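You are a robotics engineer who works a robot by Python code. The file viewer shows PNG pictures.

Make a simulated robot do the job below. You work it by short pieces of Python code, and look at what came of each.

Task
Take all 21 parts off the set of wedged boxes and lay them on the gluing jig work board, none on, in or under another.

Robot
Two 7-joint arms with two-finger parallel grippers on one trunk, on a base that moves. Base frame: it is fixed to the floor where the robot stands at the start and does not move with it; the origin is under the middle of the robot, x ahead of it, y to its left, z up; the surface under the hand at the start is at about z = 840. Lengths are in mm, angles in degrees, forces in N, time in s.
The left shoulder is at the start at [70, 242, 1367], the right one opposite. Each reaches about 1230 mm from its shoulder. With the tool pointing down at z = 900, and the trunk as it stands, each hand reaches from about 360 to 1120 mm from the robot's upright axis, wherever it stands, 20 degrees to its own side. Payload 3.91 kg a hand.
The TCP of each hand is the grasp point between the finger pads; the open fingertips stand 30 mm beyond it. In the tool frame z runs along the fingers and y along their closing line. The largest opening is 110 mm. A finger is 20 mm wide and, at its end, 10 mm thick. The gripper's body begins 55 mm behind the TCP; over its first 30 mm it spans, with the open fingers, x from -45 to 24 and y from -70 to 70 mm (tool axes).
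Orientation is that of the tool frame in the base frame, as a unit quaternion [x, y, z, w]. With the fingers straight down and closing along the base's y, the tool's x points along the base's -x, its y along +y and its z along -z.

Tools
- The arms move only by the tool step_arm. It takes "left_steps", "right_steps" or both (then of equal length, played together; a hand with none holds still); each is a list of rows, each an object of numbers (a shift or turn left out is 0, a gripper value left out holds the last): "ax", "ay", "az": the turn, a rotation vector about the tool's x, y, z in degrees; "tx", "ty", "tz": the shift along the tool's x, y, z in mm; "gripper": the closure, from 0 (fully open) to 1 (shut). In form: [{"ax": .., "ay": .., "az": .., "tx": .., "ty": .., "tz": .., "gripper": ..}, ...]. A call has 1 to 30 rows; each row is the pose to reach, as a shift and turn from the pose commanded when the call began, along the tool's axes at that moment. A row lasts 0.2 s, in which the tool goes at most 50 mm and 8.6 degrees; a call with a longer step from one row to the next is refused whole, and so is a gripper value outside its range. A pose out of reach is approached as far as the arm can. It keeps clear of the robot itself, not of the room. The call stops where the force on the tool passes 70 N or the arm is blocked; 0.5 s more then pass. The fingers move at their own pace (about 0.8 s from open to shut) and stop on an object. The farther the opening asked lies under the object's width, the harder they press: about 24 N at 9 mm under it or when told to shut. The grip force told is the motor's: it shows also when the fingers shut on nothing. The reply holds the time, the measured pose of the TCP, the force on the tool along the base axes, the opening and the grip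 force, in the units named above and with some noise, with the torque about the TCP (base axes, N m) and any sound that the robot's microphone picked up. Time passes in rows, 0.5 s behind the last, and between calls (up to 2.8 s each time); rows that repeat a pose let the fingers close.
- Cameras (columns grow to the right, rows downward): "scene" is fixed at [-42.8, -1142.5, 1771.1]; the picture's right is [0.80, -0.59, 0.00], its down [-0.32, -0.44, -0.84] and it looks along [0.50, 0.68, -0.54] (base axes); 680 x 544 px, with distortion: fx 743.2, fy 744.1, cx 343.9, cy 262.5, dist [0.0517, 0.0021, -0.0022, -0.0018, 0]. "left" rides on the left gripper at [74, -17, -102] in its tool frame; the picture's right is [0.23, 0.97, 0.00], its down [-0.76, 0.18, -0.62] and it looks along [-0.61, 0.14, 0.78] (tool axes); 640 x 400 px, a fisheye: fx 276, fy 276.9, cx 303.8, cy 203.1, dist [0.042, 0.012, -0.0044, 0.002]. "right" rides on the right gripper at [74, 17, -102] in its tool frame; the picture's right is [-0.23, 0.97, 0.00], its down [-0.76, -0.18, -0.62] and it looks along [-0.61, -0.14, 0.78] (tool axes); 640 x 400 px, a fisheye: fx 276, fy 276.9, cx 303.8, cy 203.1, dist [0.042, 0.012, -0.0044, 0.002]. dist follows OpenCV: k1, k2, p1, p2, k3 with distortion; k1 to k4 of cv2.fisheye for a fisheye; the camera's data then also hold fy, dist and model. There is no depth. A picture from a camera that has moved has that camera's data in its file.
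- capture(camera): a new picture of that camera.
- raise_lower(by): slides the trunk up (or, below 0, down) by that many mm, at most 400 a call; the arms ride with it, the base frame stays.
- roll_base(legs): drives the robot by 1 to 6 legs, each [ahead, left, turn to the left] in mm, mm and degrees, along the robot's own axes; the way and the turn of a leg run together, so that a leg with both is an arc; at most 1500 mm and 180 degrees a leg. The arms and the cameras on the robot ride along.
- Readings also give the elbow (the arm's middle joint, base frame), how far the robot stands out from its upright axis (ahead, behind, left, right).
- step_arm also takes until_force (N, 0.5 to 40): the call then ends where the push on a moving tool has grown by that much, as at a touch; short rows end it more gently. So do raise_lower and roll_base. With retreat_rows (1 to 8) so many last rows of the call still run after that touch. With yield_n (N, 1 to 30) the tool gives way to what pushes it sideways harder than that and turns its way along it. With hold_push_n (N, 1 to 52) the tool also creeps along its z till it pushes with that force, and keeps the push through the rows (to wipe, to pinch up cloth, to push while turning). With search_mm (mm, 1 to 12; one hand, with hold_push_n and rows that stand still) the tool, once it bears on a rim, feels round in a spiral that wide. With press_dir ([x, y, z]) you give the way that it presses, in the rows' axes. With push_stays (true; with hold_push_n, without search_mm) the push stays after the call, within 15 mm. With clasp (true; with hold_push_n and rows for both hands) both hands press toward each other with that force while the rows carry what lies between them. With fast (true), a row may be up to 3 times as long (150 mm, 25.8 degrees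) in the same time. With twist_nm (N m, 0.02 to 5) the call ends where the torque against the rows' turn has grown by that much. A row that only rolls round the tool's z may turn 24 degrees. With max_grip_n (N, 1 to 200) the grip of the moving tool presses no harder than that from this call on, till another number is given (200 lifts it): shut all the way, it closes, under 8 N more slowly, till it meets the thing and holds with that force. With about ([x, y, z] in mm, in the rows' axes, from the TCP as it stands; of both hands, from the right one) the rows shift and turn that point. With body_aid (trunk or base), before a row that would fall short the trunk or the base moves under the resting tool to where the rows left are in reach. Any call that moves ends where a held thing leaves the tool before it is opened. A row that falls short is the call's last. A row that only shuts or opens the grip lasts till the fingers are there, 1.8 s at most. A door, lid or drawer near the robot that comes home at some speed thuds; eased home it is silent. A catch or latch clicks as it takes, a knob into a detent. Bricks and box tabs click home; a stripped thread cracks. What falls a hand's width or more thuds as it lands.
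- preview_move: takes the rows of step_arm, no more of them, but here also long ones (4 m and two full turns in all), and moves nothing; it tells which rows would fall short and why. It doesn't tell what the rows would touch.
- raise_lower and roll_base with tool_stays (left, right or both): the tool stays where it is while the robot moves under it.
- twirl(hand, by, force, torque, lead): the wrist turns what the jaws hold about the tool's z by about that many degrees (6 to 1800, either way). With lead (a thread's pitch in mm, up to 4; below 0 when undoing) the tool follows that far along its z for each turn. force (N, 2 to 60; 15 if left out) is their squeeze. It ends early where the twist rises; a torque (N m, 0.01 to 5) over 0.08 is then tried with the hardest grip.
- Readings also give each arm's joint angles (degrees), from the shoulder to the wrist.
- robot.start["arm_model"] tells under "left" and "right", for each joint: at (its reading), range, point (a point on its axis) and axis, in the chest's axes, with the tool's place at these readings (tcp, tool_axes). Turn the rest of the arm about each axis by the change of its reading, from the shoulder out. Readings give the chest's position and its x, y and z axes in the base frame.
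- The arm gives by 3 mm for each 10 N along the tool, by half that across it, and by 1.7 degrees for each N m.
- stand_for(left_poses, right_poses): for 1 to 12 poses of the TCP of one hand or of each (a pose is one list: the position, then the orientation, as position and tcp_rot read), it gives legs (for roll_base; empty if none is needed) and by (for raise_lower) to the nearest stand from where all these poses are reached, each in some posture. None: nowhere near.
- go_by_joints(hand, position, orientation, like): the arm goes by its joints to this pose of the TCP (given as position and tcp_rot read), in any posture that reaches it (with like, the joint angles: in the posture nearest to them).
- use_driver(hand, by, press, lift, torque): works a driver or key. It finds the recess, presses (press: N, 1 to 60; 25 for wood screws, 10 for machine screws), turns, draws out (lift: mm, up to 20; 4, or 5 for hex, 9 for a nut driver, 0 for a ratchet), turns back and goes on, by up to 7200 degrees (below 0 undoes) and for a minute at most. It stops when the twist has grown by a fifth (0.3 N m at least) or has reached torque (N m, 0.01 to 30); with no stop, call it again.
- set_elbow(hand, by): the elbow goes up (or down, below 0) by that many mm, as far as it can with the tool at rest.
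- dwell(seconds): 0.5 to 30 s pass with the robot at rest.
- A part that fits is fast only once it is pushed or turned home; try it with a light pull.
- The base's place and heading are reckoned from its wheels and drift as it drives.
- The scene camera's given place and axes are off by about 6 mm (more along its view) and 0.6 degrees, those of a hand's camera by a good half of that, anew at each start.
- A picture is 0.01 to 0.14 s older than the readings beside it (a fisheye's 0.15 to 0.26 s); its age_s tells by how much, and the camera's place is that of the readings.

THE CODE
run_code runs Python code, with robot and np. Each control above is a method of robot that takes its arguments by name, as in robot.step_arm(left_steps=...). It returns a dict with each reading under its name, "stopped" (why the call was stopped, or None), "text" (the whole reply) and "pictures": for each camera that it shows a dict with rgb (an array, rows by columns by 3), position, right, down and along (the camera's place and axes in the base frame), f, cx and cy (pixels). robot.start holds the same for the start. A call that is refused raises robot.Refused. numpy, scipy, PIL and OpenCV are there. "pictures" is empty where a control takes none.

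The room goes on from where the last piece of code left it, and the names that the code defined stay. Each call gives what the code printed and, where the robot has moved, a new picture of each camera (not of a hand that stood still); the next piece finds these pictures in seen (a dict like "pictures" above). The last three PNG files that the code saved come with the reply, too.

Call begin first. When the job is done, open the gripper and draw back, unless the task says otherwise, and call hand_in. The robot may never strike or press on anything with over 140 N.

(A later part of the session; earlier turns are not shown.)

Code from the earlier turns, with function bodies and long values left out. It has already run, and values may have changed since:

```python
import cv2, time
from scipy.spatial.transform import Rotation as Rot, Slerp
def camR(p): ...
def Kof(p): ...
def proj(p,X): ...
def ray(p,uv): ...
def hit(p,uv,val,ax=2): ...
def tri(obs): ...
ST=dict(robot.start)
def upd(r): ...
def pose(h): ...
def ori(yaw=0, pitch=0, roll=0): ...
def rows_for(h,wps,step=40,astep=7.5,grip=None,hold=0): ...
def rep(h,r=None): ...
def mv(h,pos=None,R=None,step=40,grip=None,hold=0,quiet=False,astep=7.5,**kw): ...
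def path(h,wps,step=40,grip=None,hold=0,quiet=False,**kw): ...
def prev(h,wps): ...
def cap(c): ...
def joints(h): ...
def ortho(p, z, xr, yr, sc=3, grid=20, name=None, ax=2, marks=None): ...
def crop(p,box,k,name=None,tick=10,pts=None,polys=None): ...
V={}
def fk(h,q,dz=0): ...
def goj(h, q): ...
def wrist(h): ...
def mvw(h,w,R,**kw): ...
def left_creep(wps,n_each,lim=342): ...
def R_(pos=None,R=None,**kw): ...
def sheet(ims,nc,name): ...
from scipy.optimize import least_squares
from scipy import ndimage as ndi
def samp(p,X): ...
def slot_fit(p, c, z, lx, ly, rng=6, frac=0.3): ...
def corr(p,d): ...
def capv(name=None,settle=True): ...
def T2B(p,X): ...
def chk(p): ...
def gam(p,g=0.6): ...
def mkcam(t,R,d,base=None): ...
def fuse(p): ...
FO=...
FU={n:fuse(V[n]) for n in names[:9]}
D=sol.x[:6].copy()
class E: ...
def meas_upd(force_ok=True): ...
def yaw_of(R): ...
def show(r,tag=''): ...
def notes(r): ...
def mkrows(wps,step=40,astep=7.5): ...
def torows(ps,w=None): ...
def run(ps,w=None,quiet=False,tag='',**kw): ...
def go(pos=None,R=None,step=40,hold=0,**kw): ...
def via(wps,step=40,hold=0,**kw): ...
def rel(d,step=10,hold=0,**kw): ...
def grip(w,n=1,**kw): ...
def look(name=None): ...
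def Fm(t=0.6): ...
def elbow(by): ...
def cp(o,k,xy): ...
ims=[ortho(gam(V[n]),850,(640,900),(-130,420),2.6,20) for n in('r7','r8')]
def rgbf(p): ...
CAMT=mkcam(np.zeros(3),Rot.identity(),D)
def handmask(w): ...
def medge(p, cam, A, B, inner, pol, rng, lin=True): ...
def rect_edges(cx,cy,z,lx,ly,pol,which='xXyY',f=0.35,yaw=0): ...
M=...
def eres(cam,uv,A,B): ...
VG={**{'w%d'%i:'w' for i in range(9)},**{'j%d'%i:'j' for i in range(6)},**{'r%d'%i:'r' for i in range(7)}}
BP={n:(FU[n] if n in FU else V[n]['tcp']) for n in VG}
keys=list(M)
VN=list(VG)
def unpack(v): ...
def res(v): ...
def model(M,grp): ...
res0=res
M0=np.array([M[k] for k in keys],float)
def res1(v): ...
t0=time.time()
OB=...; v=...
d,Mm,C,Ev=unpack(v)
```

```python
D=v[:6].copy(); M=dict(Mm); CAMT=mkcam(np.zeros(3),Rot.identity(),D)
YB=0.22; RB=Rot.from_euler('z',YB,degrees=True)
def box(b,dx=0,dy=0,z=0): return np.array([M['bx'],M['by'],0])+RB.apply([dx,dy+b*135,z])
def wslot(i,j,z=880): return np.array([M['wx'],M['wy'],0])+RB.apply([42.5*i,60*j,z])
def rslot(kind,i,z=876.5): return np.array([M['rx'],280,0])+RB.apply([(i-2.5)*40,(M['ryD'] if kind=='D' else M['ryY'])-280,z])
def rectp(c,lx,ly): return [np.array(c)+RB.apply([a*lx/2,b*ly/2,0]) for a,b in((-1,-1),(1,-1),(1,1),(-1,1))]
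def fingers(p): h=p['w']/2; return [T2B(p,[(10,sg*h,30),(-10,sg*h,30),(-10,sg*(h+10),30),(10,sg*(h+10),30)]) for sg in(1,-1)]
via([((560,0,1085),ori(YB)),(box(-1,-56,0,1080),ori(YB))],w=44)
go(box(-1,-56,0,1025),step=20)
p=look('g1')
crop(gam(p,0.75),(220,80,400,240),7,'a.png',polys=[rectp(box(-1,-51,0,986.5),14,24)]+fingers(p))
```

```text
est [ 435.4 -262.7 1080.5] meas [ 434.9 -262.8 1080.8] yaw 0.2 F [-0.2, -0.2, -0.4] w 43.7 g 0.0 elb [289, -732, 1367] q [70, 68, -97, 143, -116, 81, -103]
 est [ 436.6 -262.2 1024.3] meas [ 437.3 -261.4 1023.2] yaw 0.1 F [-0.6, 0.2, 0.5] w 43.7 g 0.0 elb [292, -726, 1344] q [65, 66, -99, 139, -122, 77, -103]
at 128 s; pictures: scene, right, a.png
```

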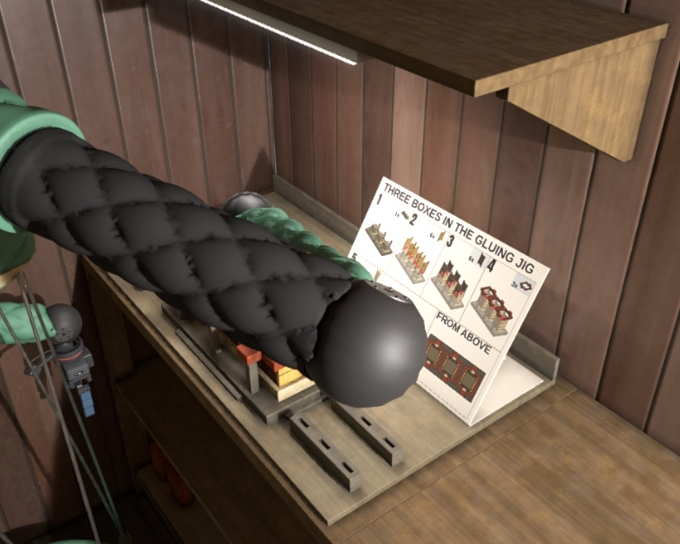

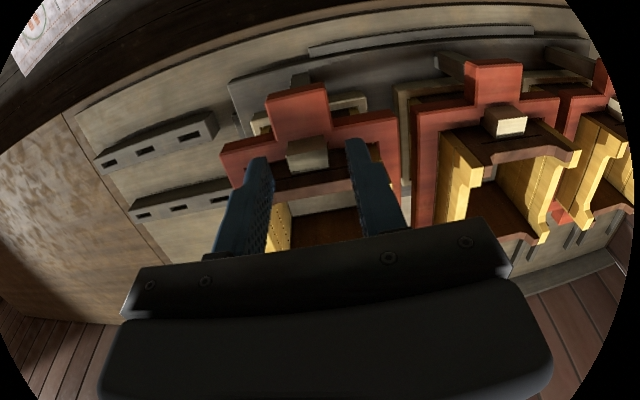

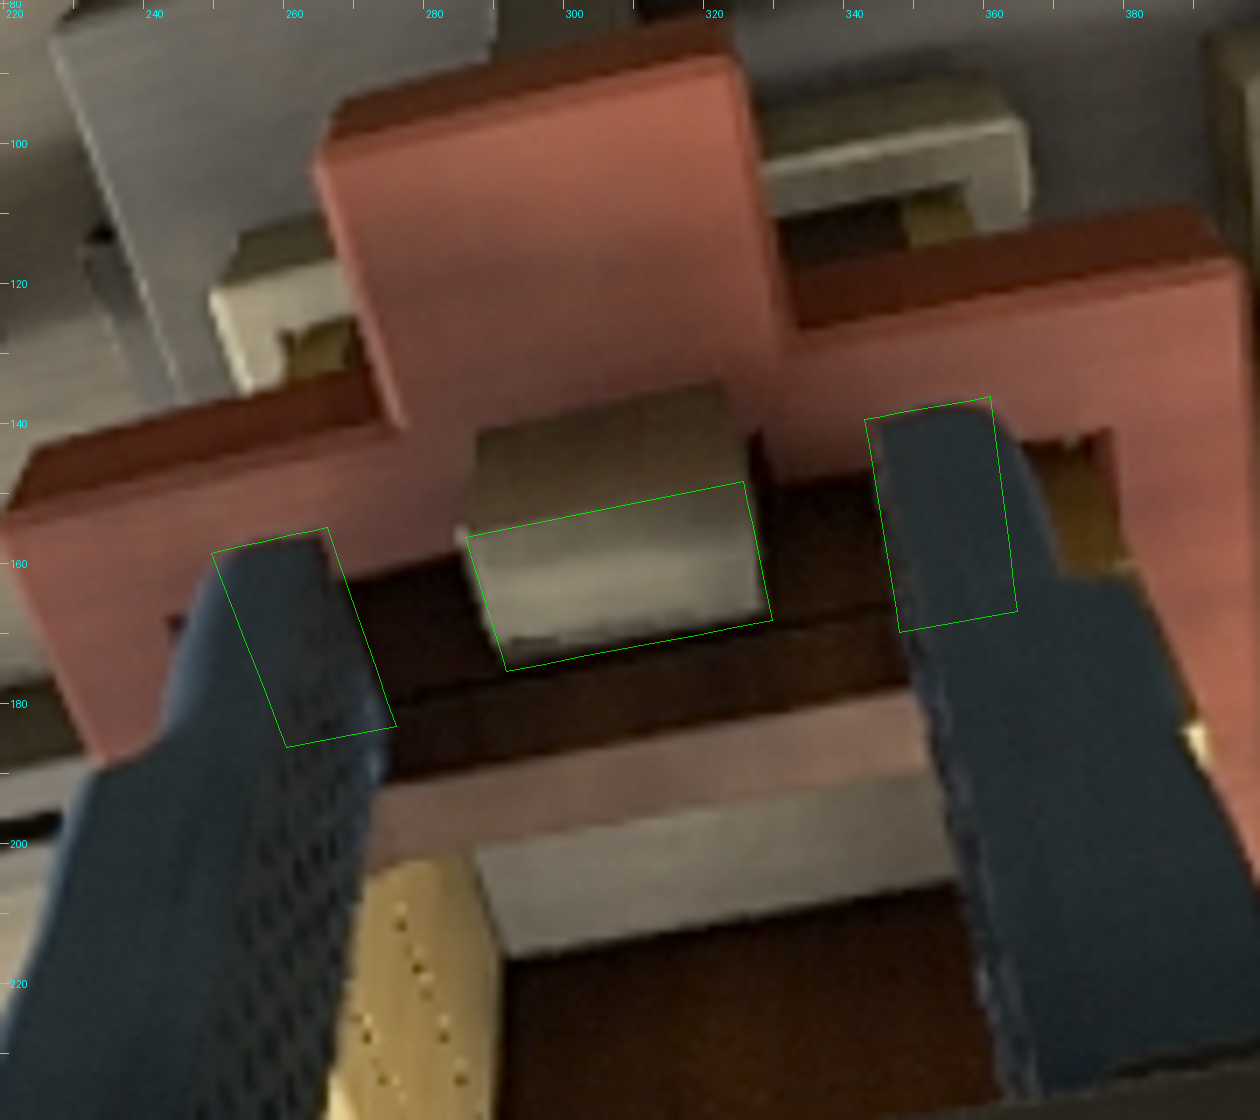

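```python
def loc(p,edges,rngs=(3,1.5),sig=(1,1,.7,.15,.15,.15),apply=True,verbose=True):
    t0,R0=p['tcp']; x=np.zeros(6); A=np.array([e[0] for e in edges]);B=np.array([e[1] for e in edges])
    cam=lambda x: mkcam(t0+x[:3],Rot.from_rotvec(np.radians(x[3:]))*R0,D)
    for rng in rngs:
        c=cam(x); o=[(i,medge(p,c,*e,rng)) for i,e in enumerate(edges)]; o=[k for k in o if k[1] is not None]
        if len(o)<3: print('loc: few edges',len(o)); return None
        idx=np.array([k[0] for k in o]);uv=np.array([k[1] for k in o])
        def f(x):
            e=eres(cam(x),uv,A[idx],B[idx])/0.35
            return np.r_[np.sign(e)*np.sqrt(2*np.log1p(e*e/2)),x/np.array(sig)]
        so=least_squares(f,x); x=so.x
    if verbose: print('loc n',len(o),'d',x,'rms %.2f'%np.sqrt(np.mean(so.fun[:-6]**2)))
    p.update({k:cam(x)[k] for k in('position','right','down','along')}); p['tcp']=(t0+x[:3],Rot.from_rotvec(np.radians(x[3:]))*R0)
    if apply: E.t,E.R=p['tcp'][0].copy(),p['tcp'][1]; E.P=0.06; E.Q=0.003
    return x
def wedge_edges(b,sx): return rect_edges(*box(b,sx*54,0)[:2],986.5,8,24,1,'yY'+('X' if sx>0 else 'x'),yaw=np.radians(YB))
def frame_edges(b):
    Ed=[];a=np.radians(YB)
    for sx in(-1,1): Ed+=rect_edges(*box(b,sx*74,0)[:2],968,27,36,0,'yY'+('X' if sx>0 else 'x'),yaw=a)
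    return Ed
loc(p,model(M,'jw'))
F0=Fm(); print(F0)
go(box(-1,-56,0,1001),ori(YB),step=4,until_force=5)
grip(0,n=2); print(Fm()-F0)
p=look('g2'); zg=E.t[2]
for i in range(4):
    r=rel((0,0,1.5),quiet=True); print(ST['right_position'],Fm()-F0,ST['right_grip_width'],ST['right_ft_torque'])
```

```text
loc n 39 d [ 0.68  0.23 -0.53  0.07  0.01 -0.1 ] rms 0.46
[ 0.06  0.13 -0.23]
 est [ 437.1 -262.9 1013.9] meas [ 437.1 -262.9 1013.9] yaw 0.1 F [0.0, -0.4, 1.1] w 43.7 g 0.1 elb [295, -722, 1338] q [64, 66, -99, 138, -123, 77, -103]
  >> ["stopped in row 4 (right hand): the force on the tool changed by as much as was asked; the commanded pose now lies on the row's line, as far along as the tool got"]
grip 0 -> 23.1 g 24.3 F [0.5, 1.0, 0.8] T [0.01, -0.01, 0.03]
[0.05 0.   0.78]
[437.0, -263.1, 1015.0] [ 0.13 -0.08  0.5 ] 23.1 [0.03, 0.0, -0.03]
[437.6, -261.8, 1017.0] [-0.35 -0.18  0.24] 23.1 [0.02, -0.03, 0.02]
[437.3, -262.5, 1017.4] [ 0.02 -0.06  0.35] 23.1 [-0.04, -0.01, 0.05]
[436.3, -260.4, 1020.2] [-0.09 -0.46  0.38] 23.1 [-0.02, -0.01, 0.02]
at 137 s; pictures: scene, right
```

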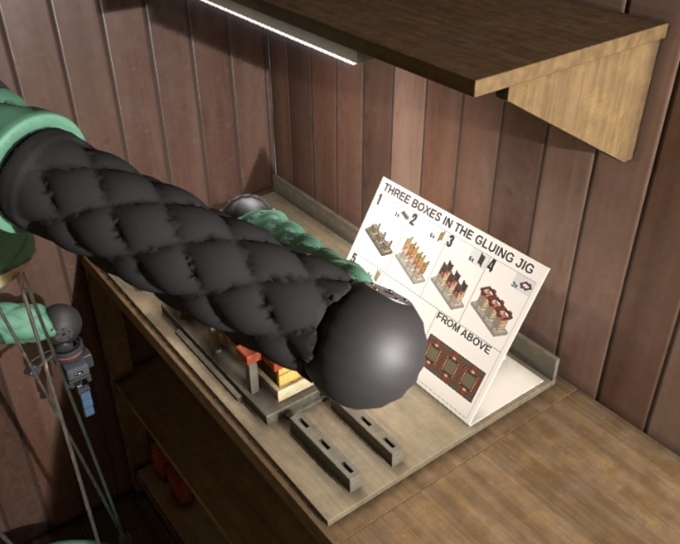

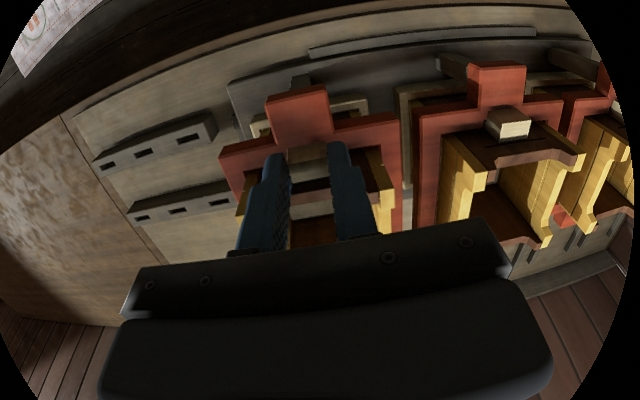

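```python
p=look('g3')
sheet([crop(gam(V[n],0.6),(245,105,375,245),6,polys=[rectp(box(-1,-51,0,986.5+dz),14,24),rectp(box(-1,-40,0,1002),8,50)]+fingers(V[n])) for n,dz in(('g2',0),('g3',6))],2,'a.png')
sc=cap('scene')
```

```text
at 137 s; pictures: scene, a.png
```

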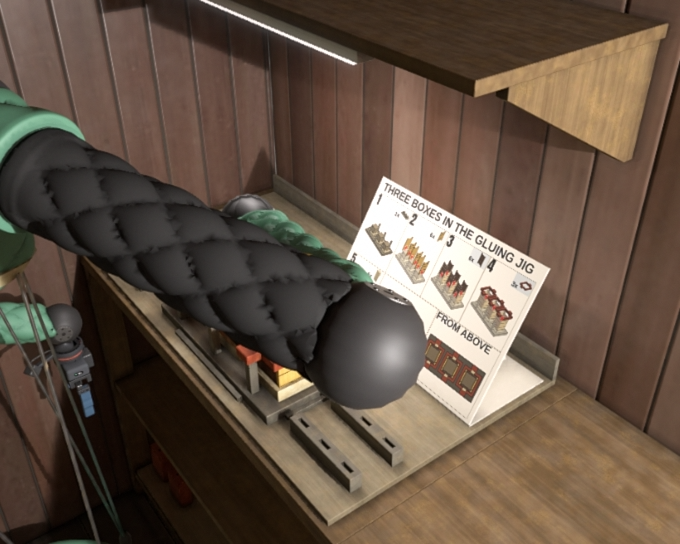

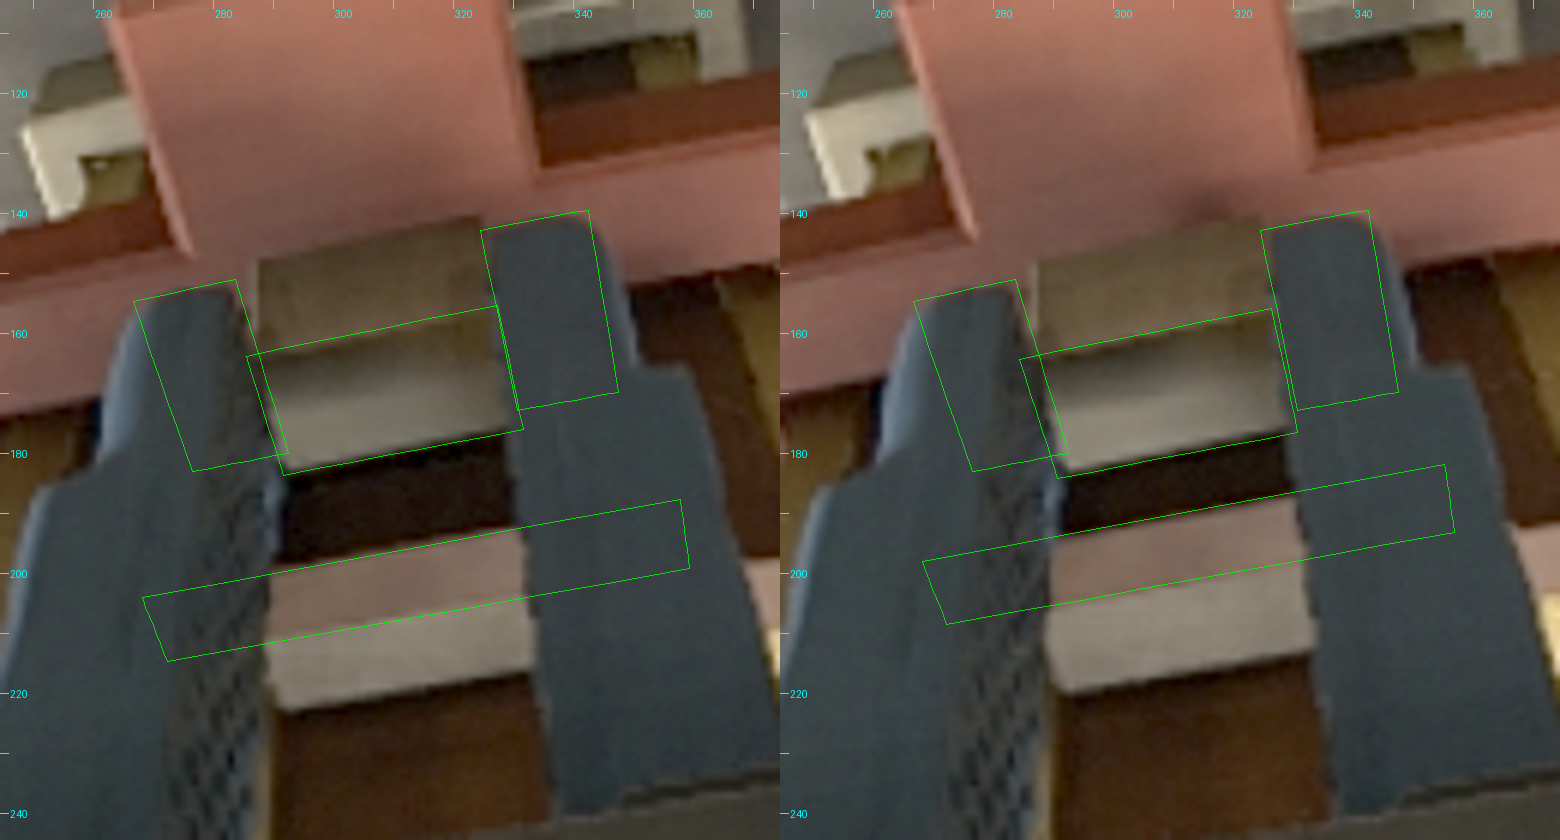

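```python
r=rel((0,0,-5.5),step=2,until_force=4)
grip(36)
p=look(); loc(p,model(M,'jw')[:24]+wedge_edges(0,-1)+frame_edges(-1)+frame_edges(0))
t=box(-1,-58,0,E.t[2]); go(t,ori(YB))
r=go(box(-1,-58,0,1001),ori(YB),step=4,until_force=4)
if not r['stopped']:
    grip(0,n=2); print(Fm()-F0)
p=look('g2')
crop(gam(p,0.6),(245,105,375,245),6,'a.png',polys=[rectp(box(-1,-51,0,986.5),14,24),rectp(box(-1,-40,0,1002),8,50)]+fingers(p))
```

```text
est [ 437.3 -261.9 1014.3] meas [ 437.  -261.6 1014.9] yaw 0.0 F [-0.1, -0.2, 1.0] w 23.1 g 23.9 elb [294, -722, 1339] q [64, 66, -99, 138, -122, 77, -103]
grip 36 -> 35.9 g 0.0 F [-0.2, -1.0, -0.4] T [0.04, 0.02, 0.0]
loc n 29 d [ 0.16  0.46 -0.28 -0.05  0.01 -0.04] rms 0.59
 est [ 434.2 -262.6 1013.9] meas [ 434.8 -262.4 1013.6] yaw 0.3 F [0.2, 0.3, 0.6] w 35.9 g 0.0 elb [294, -720, 1341] q [64, 66, -99, 139, -123, 77, -103]
 est [ 434.2 -262.6 1001. ] meas [ 434.7 -262.2 1001.4] yaw 0.3 F [0.5, -0.5, 0.1] w 35.9 g 0.0 elb [297, -721, 1337] q [63, 66, -100, 138, -124, 77, -103]
grip 0 -> 23.2 g 24.2 F [-0.4, -0.3, 0.2] T [0.03, -0.01, 0.03]
[ 0.05 -0.42  0.38]
at 143 s; pictures: scene, right, a.png
```

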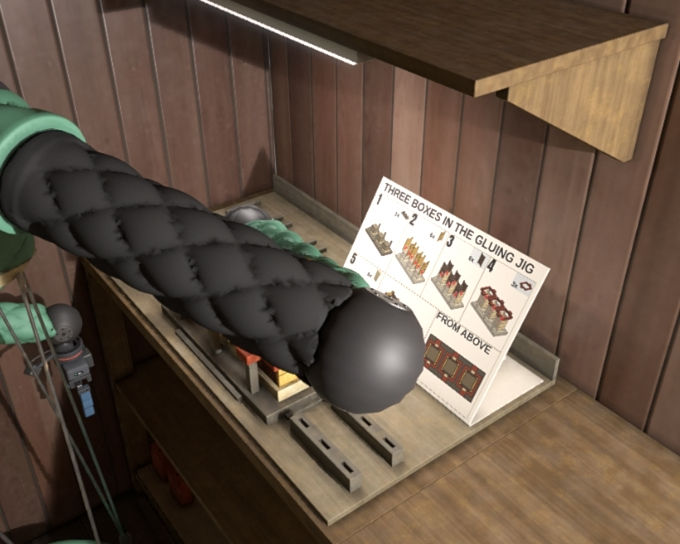

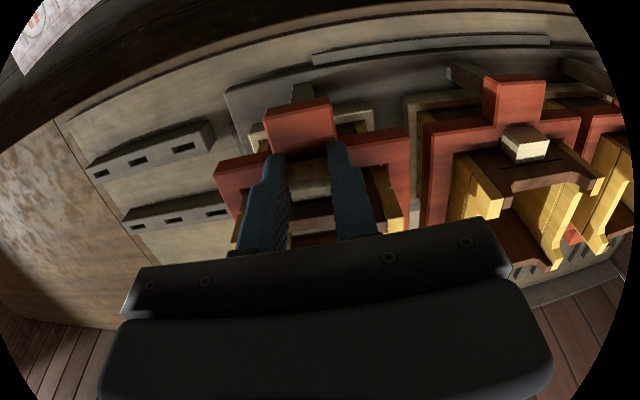

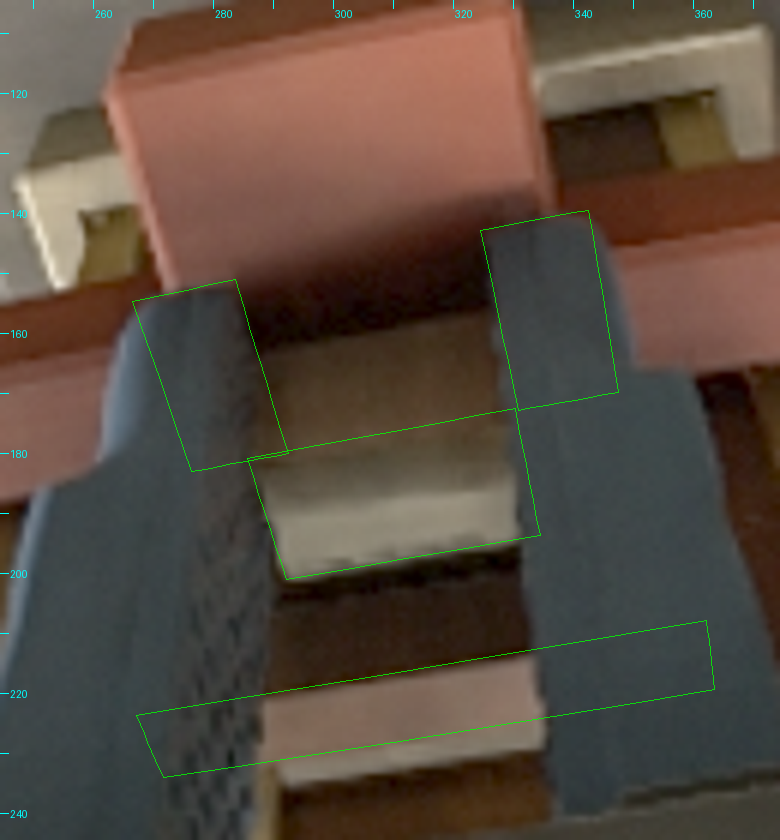

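```python
G=dict(t=E.t.copy())
r=rel((0,0,35),step=5,until_force=12); print(Fm()-F0); pa=look()
r=rel((0,0,30),step=5,until_force=12); print(Fm()-F0); pb=look('h1')
sheet([crop(gam(q,0.6),(245,60,375,220),6,polys=[rectp(box(-1,-51,0,986.5)+q['tcp'][0]-G['t'],14,24)]) for q in(pa,pb)],2,'a.png')
```

```text
est [ 434.4 -262.8 1036.1] meas [ 434.5 -264.3 1036.1] yaw 0.4 F [-0.1, 0.3, -0.5] w 23.2 g 24.1 elb [290, -727, 1348] q [65, 67, -98, 140, -121, 79, -104]
[0.17 0.1  0.36]
 est [ 434.2 -263.2 1066.4] meas [ 434.2 -263.9 1067.6] yaw 0.4 F [-0.1, 0.9, -0.2] w 23.2 g 24.3 elb [288, -730, 1358] q [67, 68, -96, 142, -117, 81, -104]
[ 0.1  -0.09  0.5 ]
at 149 s; pictures: scene, right, a.png
```

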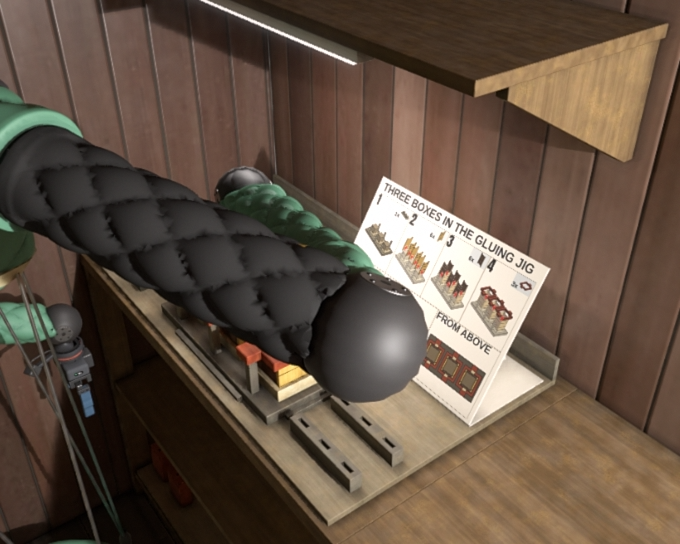

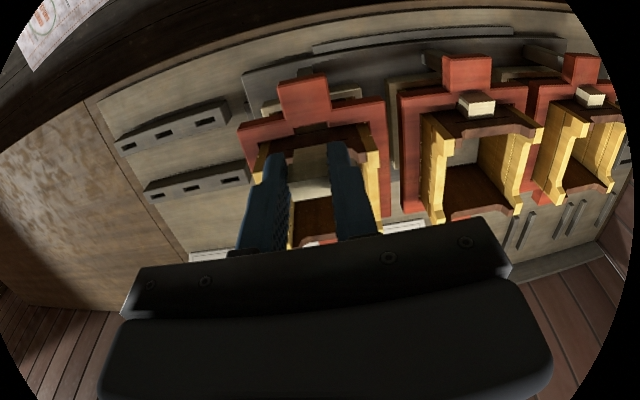

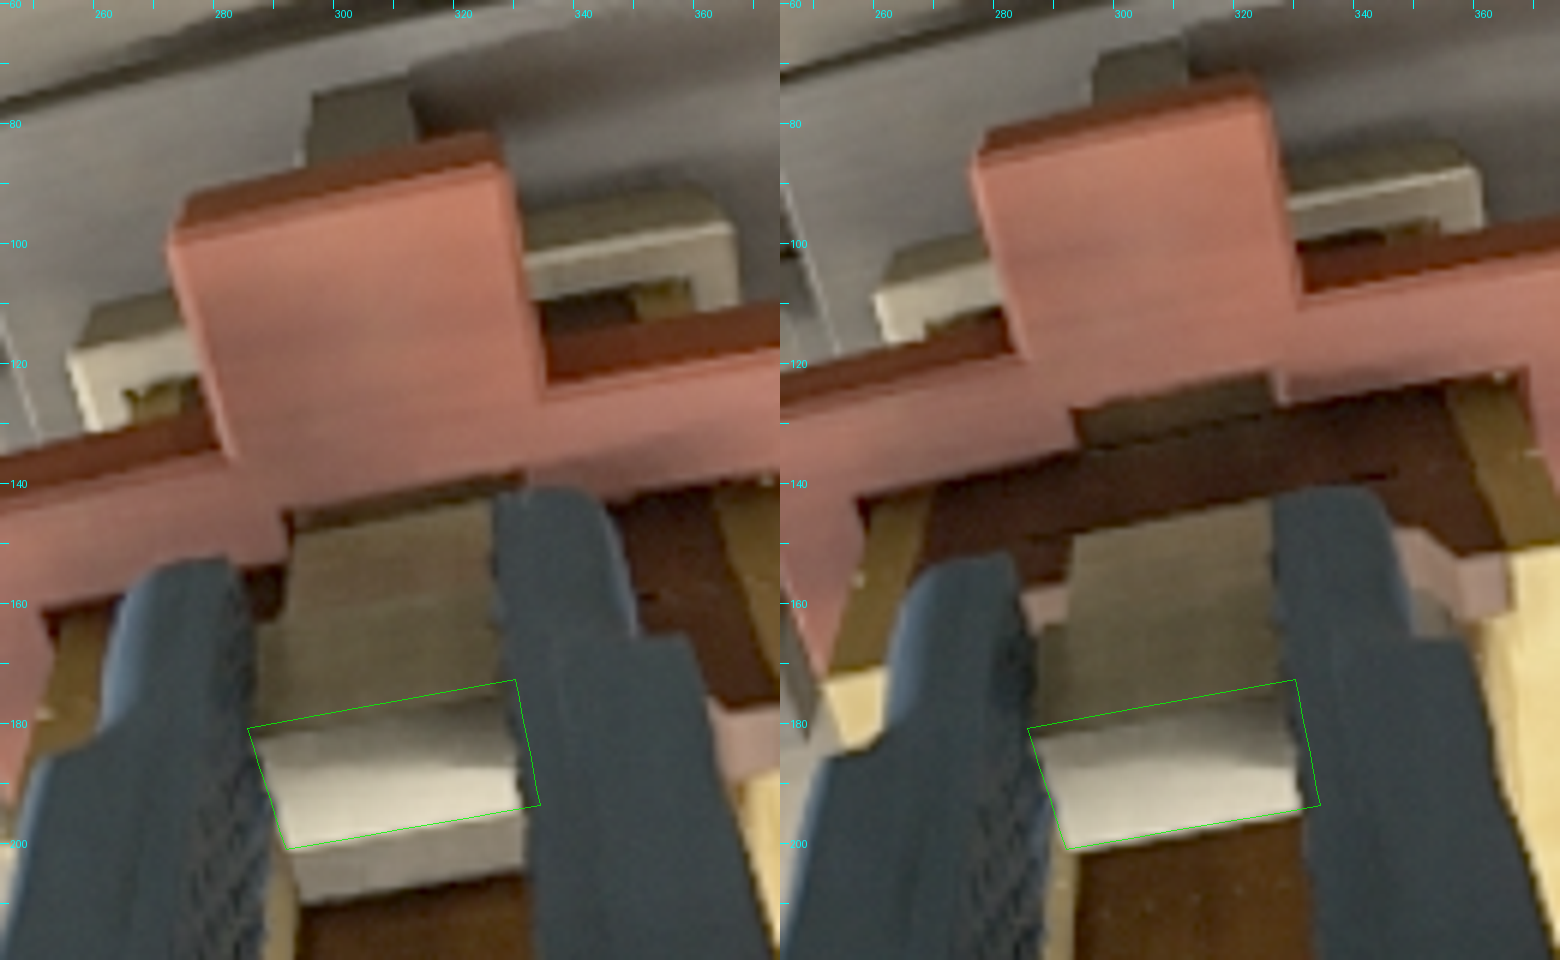

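```python
for xt in(-8,-9.5,-11):
    print(xt,hit(CAMT,cp((245,60),6,(1072-780,535)),xt,0),hit(CAMT,cp((245,60),6,(1270-780,502)),xt,0))
print('head bottom',hit(CAMT,cp((245,60),6,(1040-780,627)),0,0))
rel((-8,0,0),quiet=True)
via([((430,-370,1066),None),(wslot(-1,-1,980)+[-12,0,0],ori(YB))],step=30)
p=look('h2'); loc(p,model(M,'w'))
crop(gam(p,0.6),(245,60,375,220),6,'a.png',polys=[rectp(wslot(-1,-1),6.5,25.6)])
sc=cap('scene'); u=proj(sc,E.t).astype(int); crop(sc,(u[0]-50,u[1]-40,u[0]+50,u[1]+80),8,'b.png')
```

```text
-8 [ -8.   -12.15  66.65] [-8.   11.32 65.05]
-9.5 [ -9.5  -12.65  69.66] [-9.5  11.23 68.03]
-11 [-11.   -13.15  72.67] [-11.    11.14  71.01]
head bottom [  0.   -11.98  32.45]
 est [ 431.7 -507.3  978.9] meas [ 432.3 -506.8  978. ] yaw 0.2 F [0.6, 1.1, 0.0] w 23.2 g 24.3 elb [105, -787, 1431] q [59, 89, -98, 127, -116, 61, -135]
loc n 19 d [ 0.12 -0.18 -0.42 -0.02  0.02 -0.02] rms 0.74
at 153 s; pictures: scene, right, a.png, b.png
```

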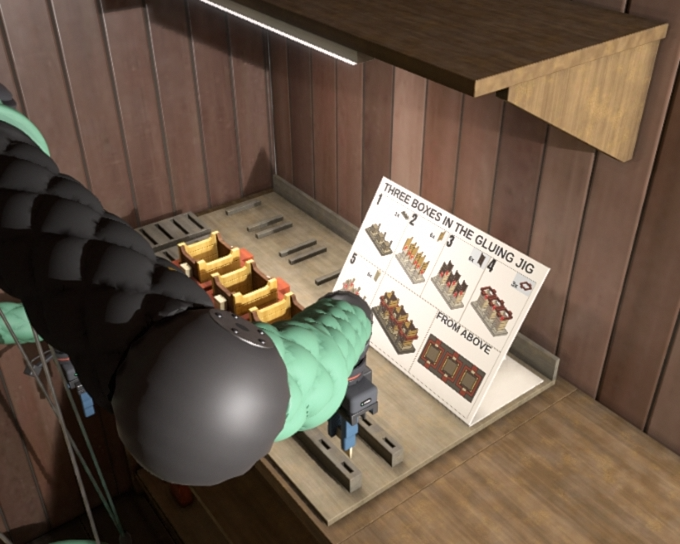

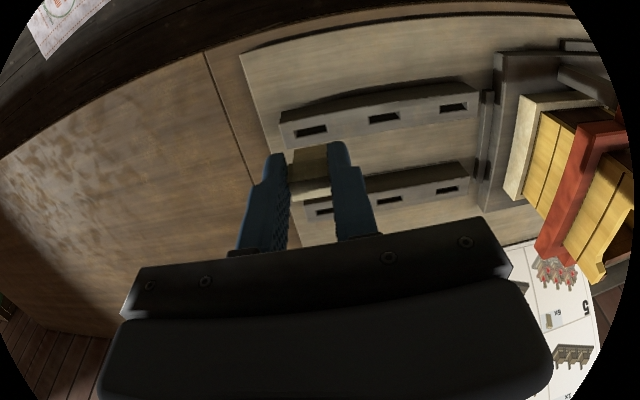

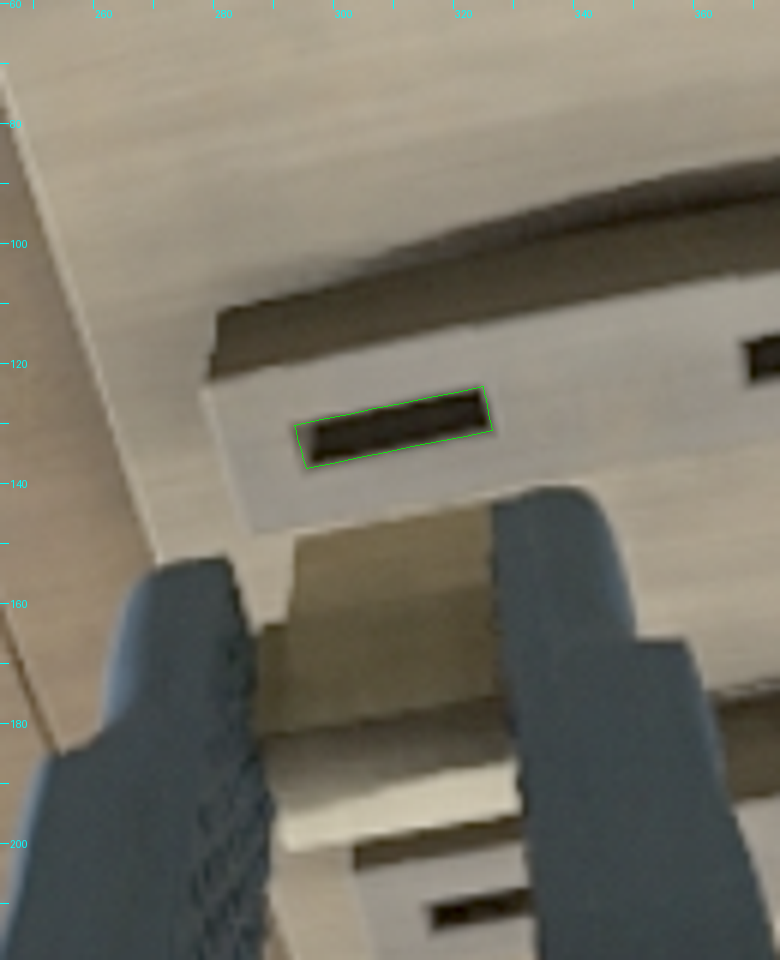

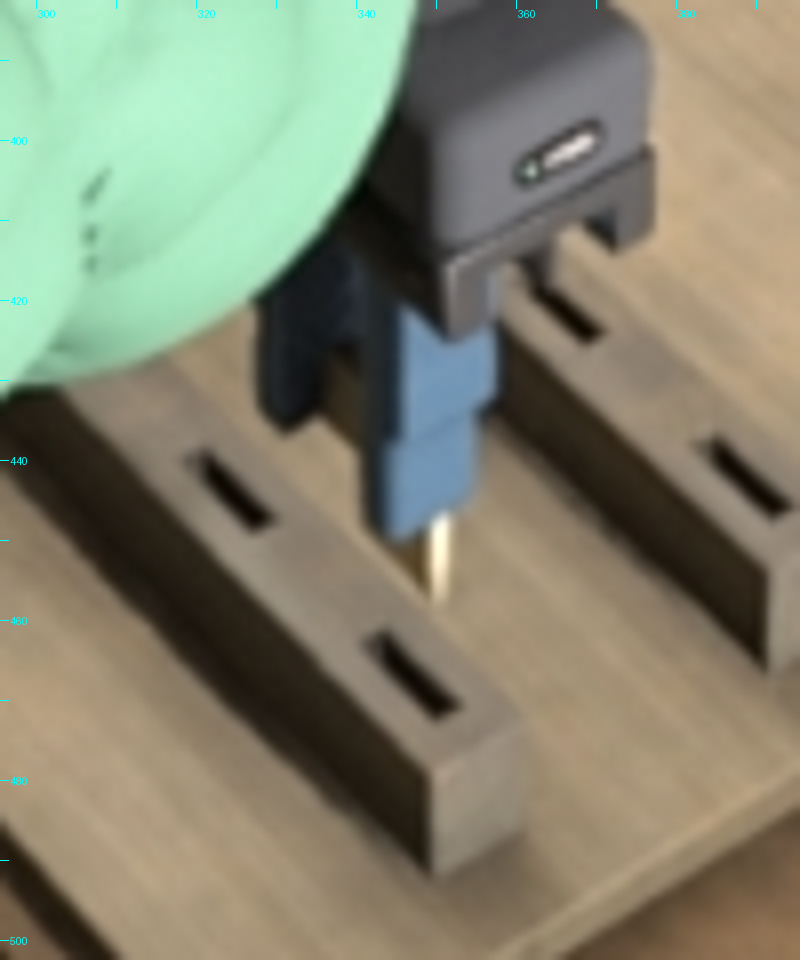

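```python
go(wslot(-1,-1,953)+[-11.5,0.3,0],ori(YB),step=10)
p=look('h3'); loc(p,model(M,'w'))
a=crop(gam(p,0.7),(275,115,345,185),10,polys=[rectp(wslot(-1,-1),6.5,25.6)])
sc=cap('scene'); b=crop(sc,(325,435,375,485),14)
sheet([a,b],2,'a.png')
```

```text
est [ 431.2 -507.7  953.3] meas [ 429.5 -508.   955.5] yaw 0.2 F [0.5, -0.8, 0.7] w 23.2 g 24.0 elb [111, -781, 1425] q [58, 88, -99, 126, -118, 58, -134]
loc n 11 d [-0.41  1.04  0.79  0.16 -0.06  0.  ] rms 0.73
at 154 s; pictures: scene, right, a.png
```

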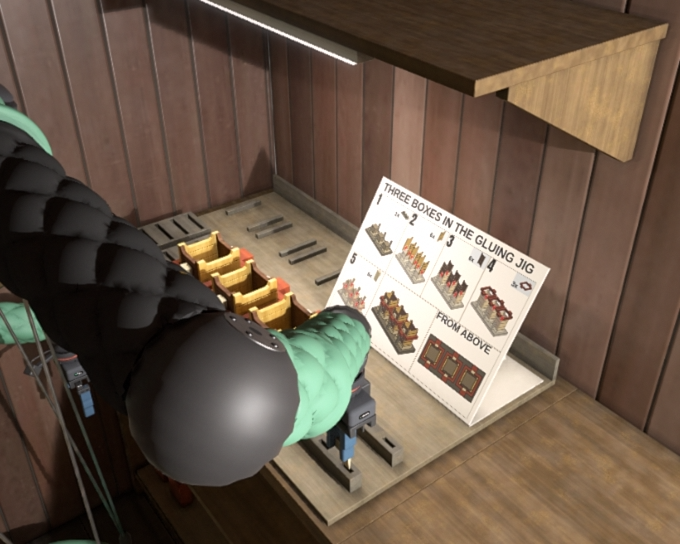

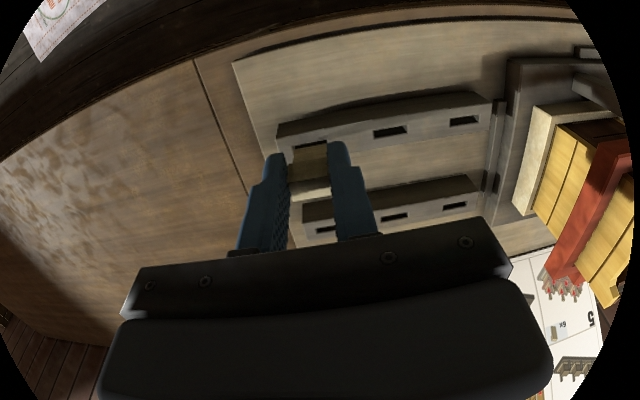

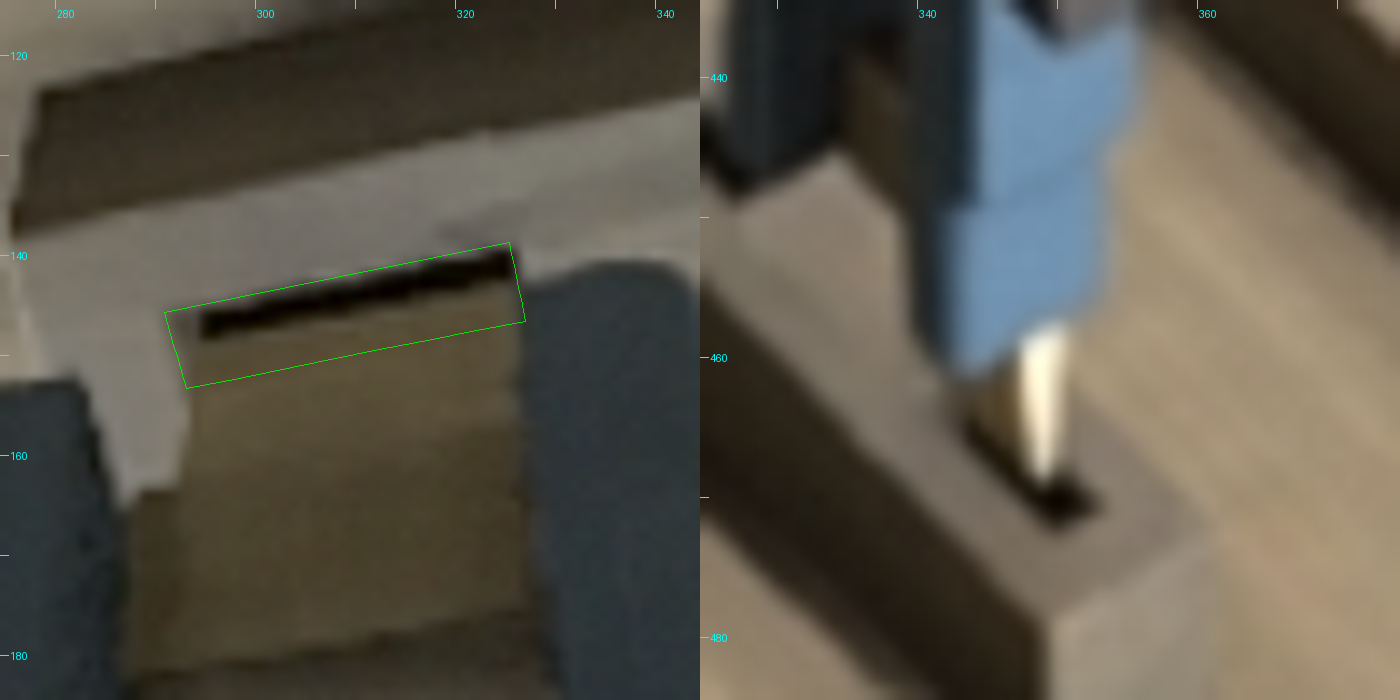

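```python
T=wslot(-1,-1,953)+[-11.3,0.3,0]
go(T,ori(YB),quiet=True)
r=go([T[0],T[1],940],step=3,until_force=3); print(Fm()-F0)
if not r['stopped']:
    r=go([T[0],T[1],913.5],step=4,until_force=3); print(Fm()-F0)
p=look('h3')
a=crop(gam(p,0.7),(275,125,345,195),10,polys=[rectp(wslot(-1,-1),6.5,25.6)])
sc=cap('scene'); b=crop(sc,(325,440,375,490),14)
sheet([a,b],2,'a.png')
```

```text
est [ 431.8 -507.1  947.4] meas [ 431.8 -507.1  947.4] yaw 0.2 F [0.6, 1.4, -0.6] w 23.2 g 24.5 elb [120, -780, 1419] q [57, 87, -99, 125, -119, 58, -134]
  >> ["stopped in row 5 (right hand): the force on the tool changed by as much as was asked; the commanded pose now lies on the row's line, as far along as the tool got"]
[-0.38  0.51 -0.27]
at 157 s; pictures: scene, right, a.png
```

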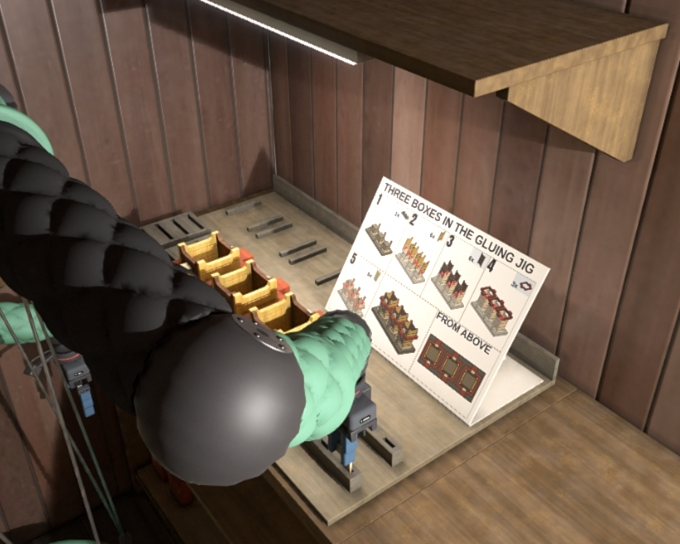

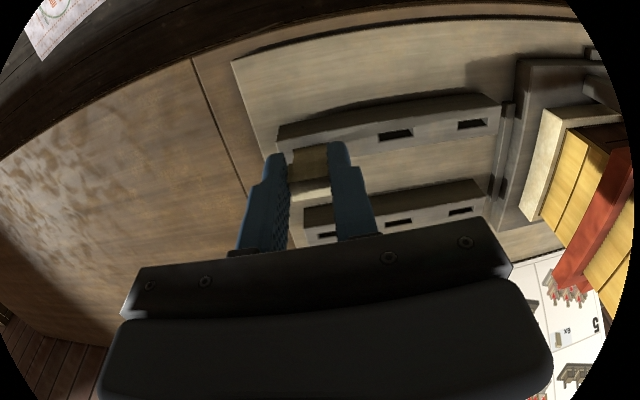

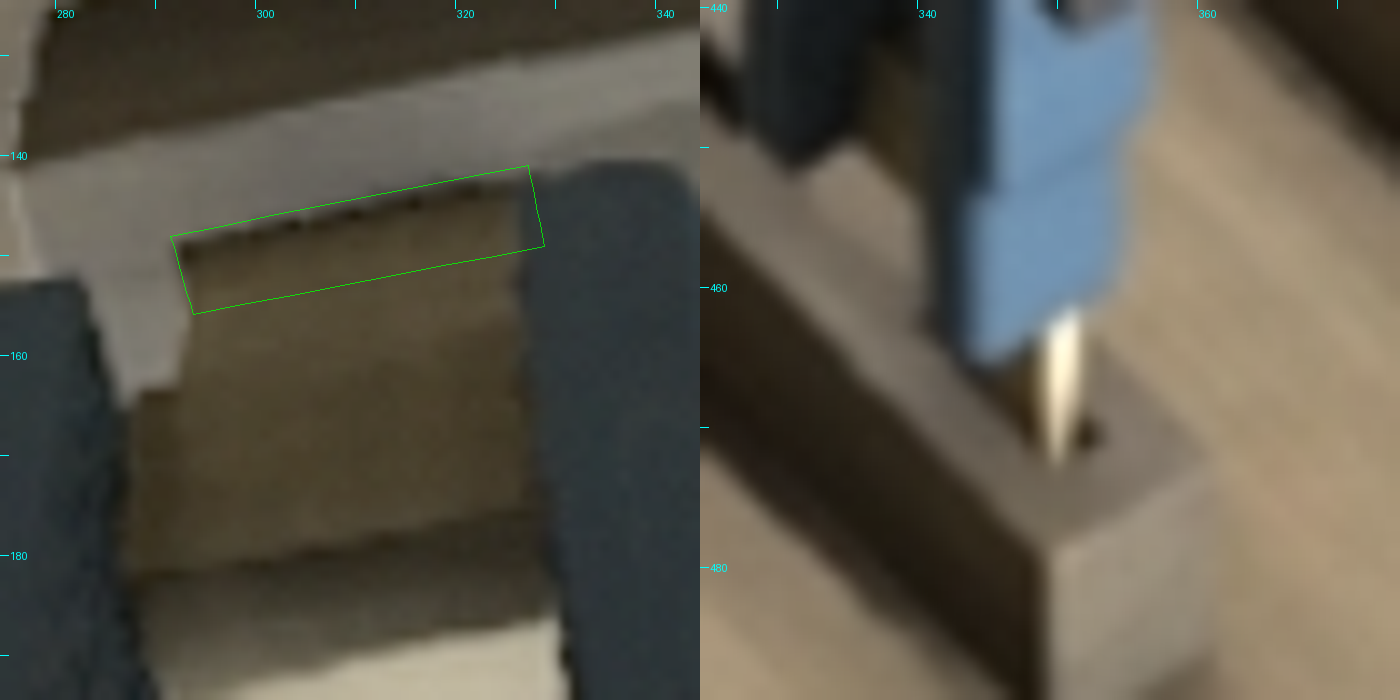

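```python
def run(ps,w=None,quiet=False,tag='',**kw):
    while ps:
        n=min(len(ps),30)
        while np.degrees(max((E.R.inv()*R).magnitude() for _,R in ps[:n]))>170: n-=1
        part,ps=ps[:n],ps[n:]
        r=upd(robot.step_arm(right_steps=torows(part,w),**kw))
        dist=np.linalg.norm(part[-1][0]-E.t); ang=np.degrees((E.R.inv()*part[-1][1]).magnitude())
        t,R=pose('right')
        if r['stopped'] and "row's line" in r['text'] and dist>0.5 and ang<1.5:
            u=(part[-1][0]-E.t)/dist; E.t=E.t+u*(u@(t-E.t)); E.P+=0.1; E.last=t; E.R=part[-1][1]
            show(r,tag); return r
        if r['stopped'] or np.linalg.norm(t-part[-1][0])>6+0.35*np.linalg.norm(ST['right_contact_force']):
            E.t,E.R=t,R; E.P=0.6;E.Q=0.02;E.last=t
            if not r['stopped']: print('!! off target by',t-part[-1][0]); r['stopped']='off target'
            show(r,tag); return r
        E.t,E.R=part[-1]; E.P+=min(0.6,0.01+(dist*0.003)**2+(ang*0.005)**2); E.Q+=min(0.02,0.0002+(dist*0.0003)**2+(ang*0.001)**2)
        meas_upd()
        if quiet or ps: notes(r)
    if not quiet: show(r,tag)
    return r
loc(p,model(M,'w'))
via([(E.t+[0,0,3],None),(E.t+[1.8,0.5,3],None)],quiet=True)
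r=go([E.t[0],E.t[1],938],step=3,until_force=3); print(Fm()-F0)
if not r['stopped']:
    r=go([E.t[0],E.t[1],913.5],step=4,until_force=3); print(Fm()-F0)
p=look('h3'); loc(p,model(M,'w'),apply=False)
a=crop(gam(p,0.7),(275,125,345,195),10,polys=[rectp(wslot(-1,-1),6.5,25.6)])
sc=cap('scene'); b=crop(sc,(325,440,375,490),14)
sheet([a,b],2,'a.png'); print(E.t-wslot(-1,-1))
```

```text
loc n 9 d [-0.4  -0.83 -0.82 -0.06  0.02 -0.02] rms 0.81
 est [ 433.3 -507.7  938. ] meas [ 433.3 -507.7  937.6] yaw 0.1 F [-0.3, -0.1, 0.0] w 23.2 g 23.8 elb [122, -778, 1416] q [56, 87, -99, 124, -120, 58, -133]
[0.13 0.19 0.  ]
 est [ 433.3 -507.7  918.3] meas [ 432.  -510.3  918.3] yaw 0.1 F [-0.1, 0.4, 0.5] w 23.2 g 23.9 elb [132, -779, 1406] q [55, 85, -99, 123, -121, 56, -132]
  >> ["stopped in row 7 (right hand): the force on the tool changed by as much as was asked; the commanded pose now lies on the row's line, as far along as the tool got"]
[ 1.39 -0.17  0.02]
loc n 8 d [ 0.03 -0.15  0.38  0.04 -0.01  0.  ] rms 0.59
[-10.05   0.09  38.51]
at 163 s; pictures: scene, right, a.png
```

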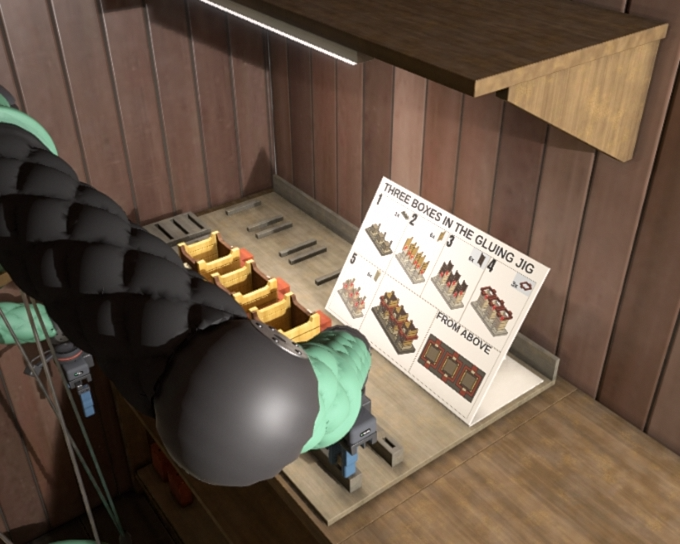

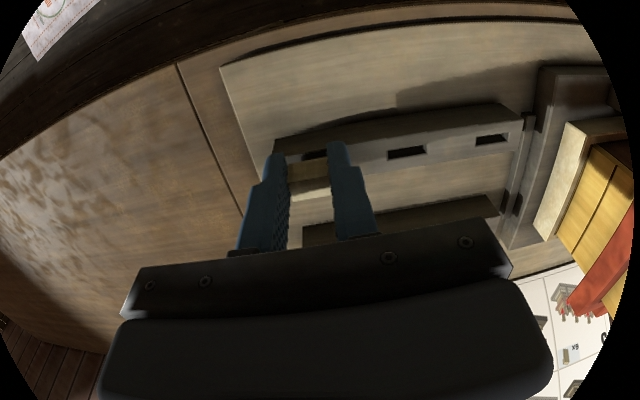

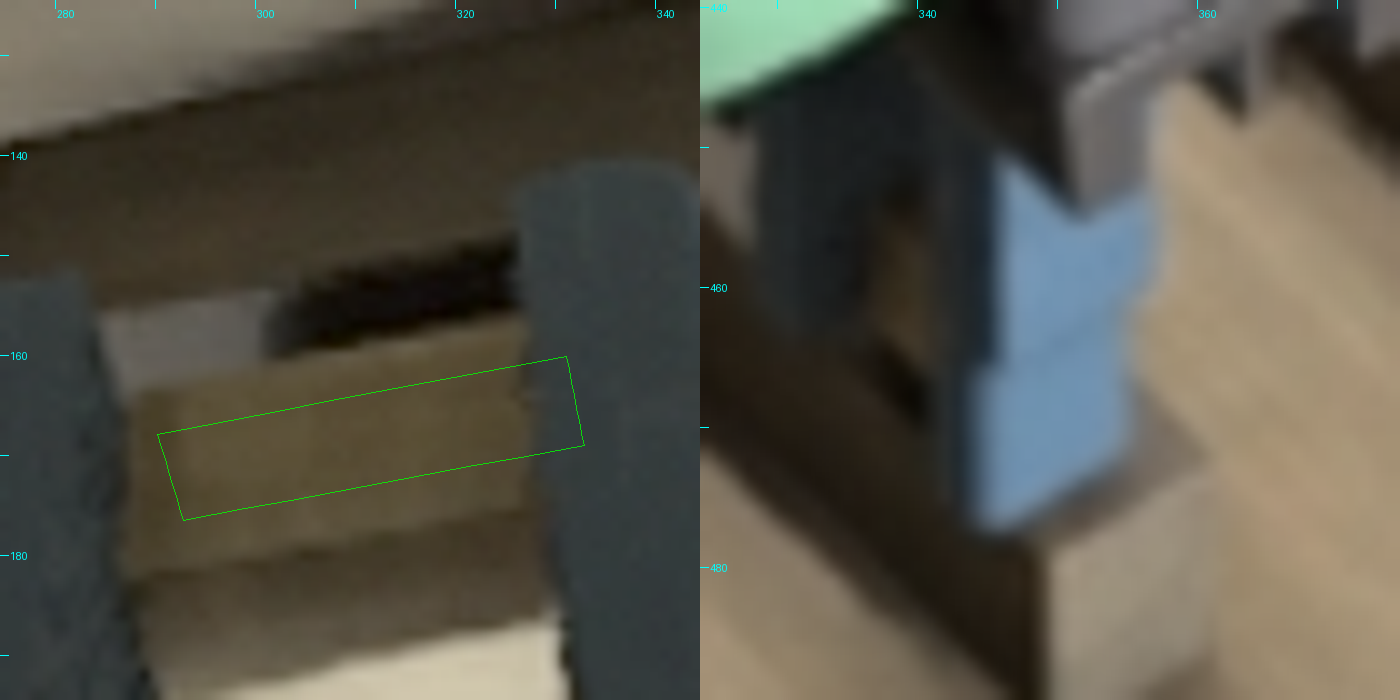

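```python
rel((0.7,0,0),quiet=True); print(Fm()-F0)
r=go([E.t[0],E.t[1],912.5],step=1.5,until_force=4); print(Fm()-F0); print(E.t-wslot(-1,-1))
```

```text
[0.56 0.31 0.16]
 est [ 433.3 -507.8  917.5] meas [ 432.6 -509.1  917.5] yaw 0.1 F [-1.3, 0.5, -0.3] w 23.2 g 24.1 elb [131, -778, 1408] q [55, 85, -99, 123, -121, 56, -133]
  >> ["stopped in row 4 (right hand): the force on the tool changed by as much as was asked; the commanded pose now lies on the row's line, as far along as the tool got"]
[-0.38  0.2  -0.19]
[-9.54  0.15 37.5 ]
at 166 s; pictures: scene
```

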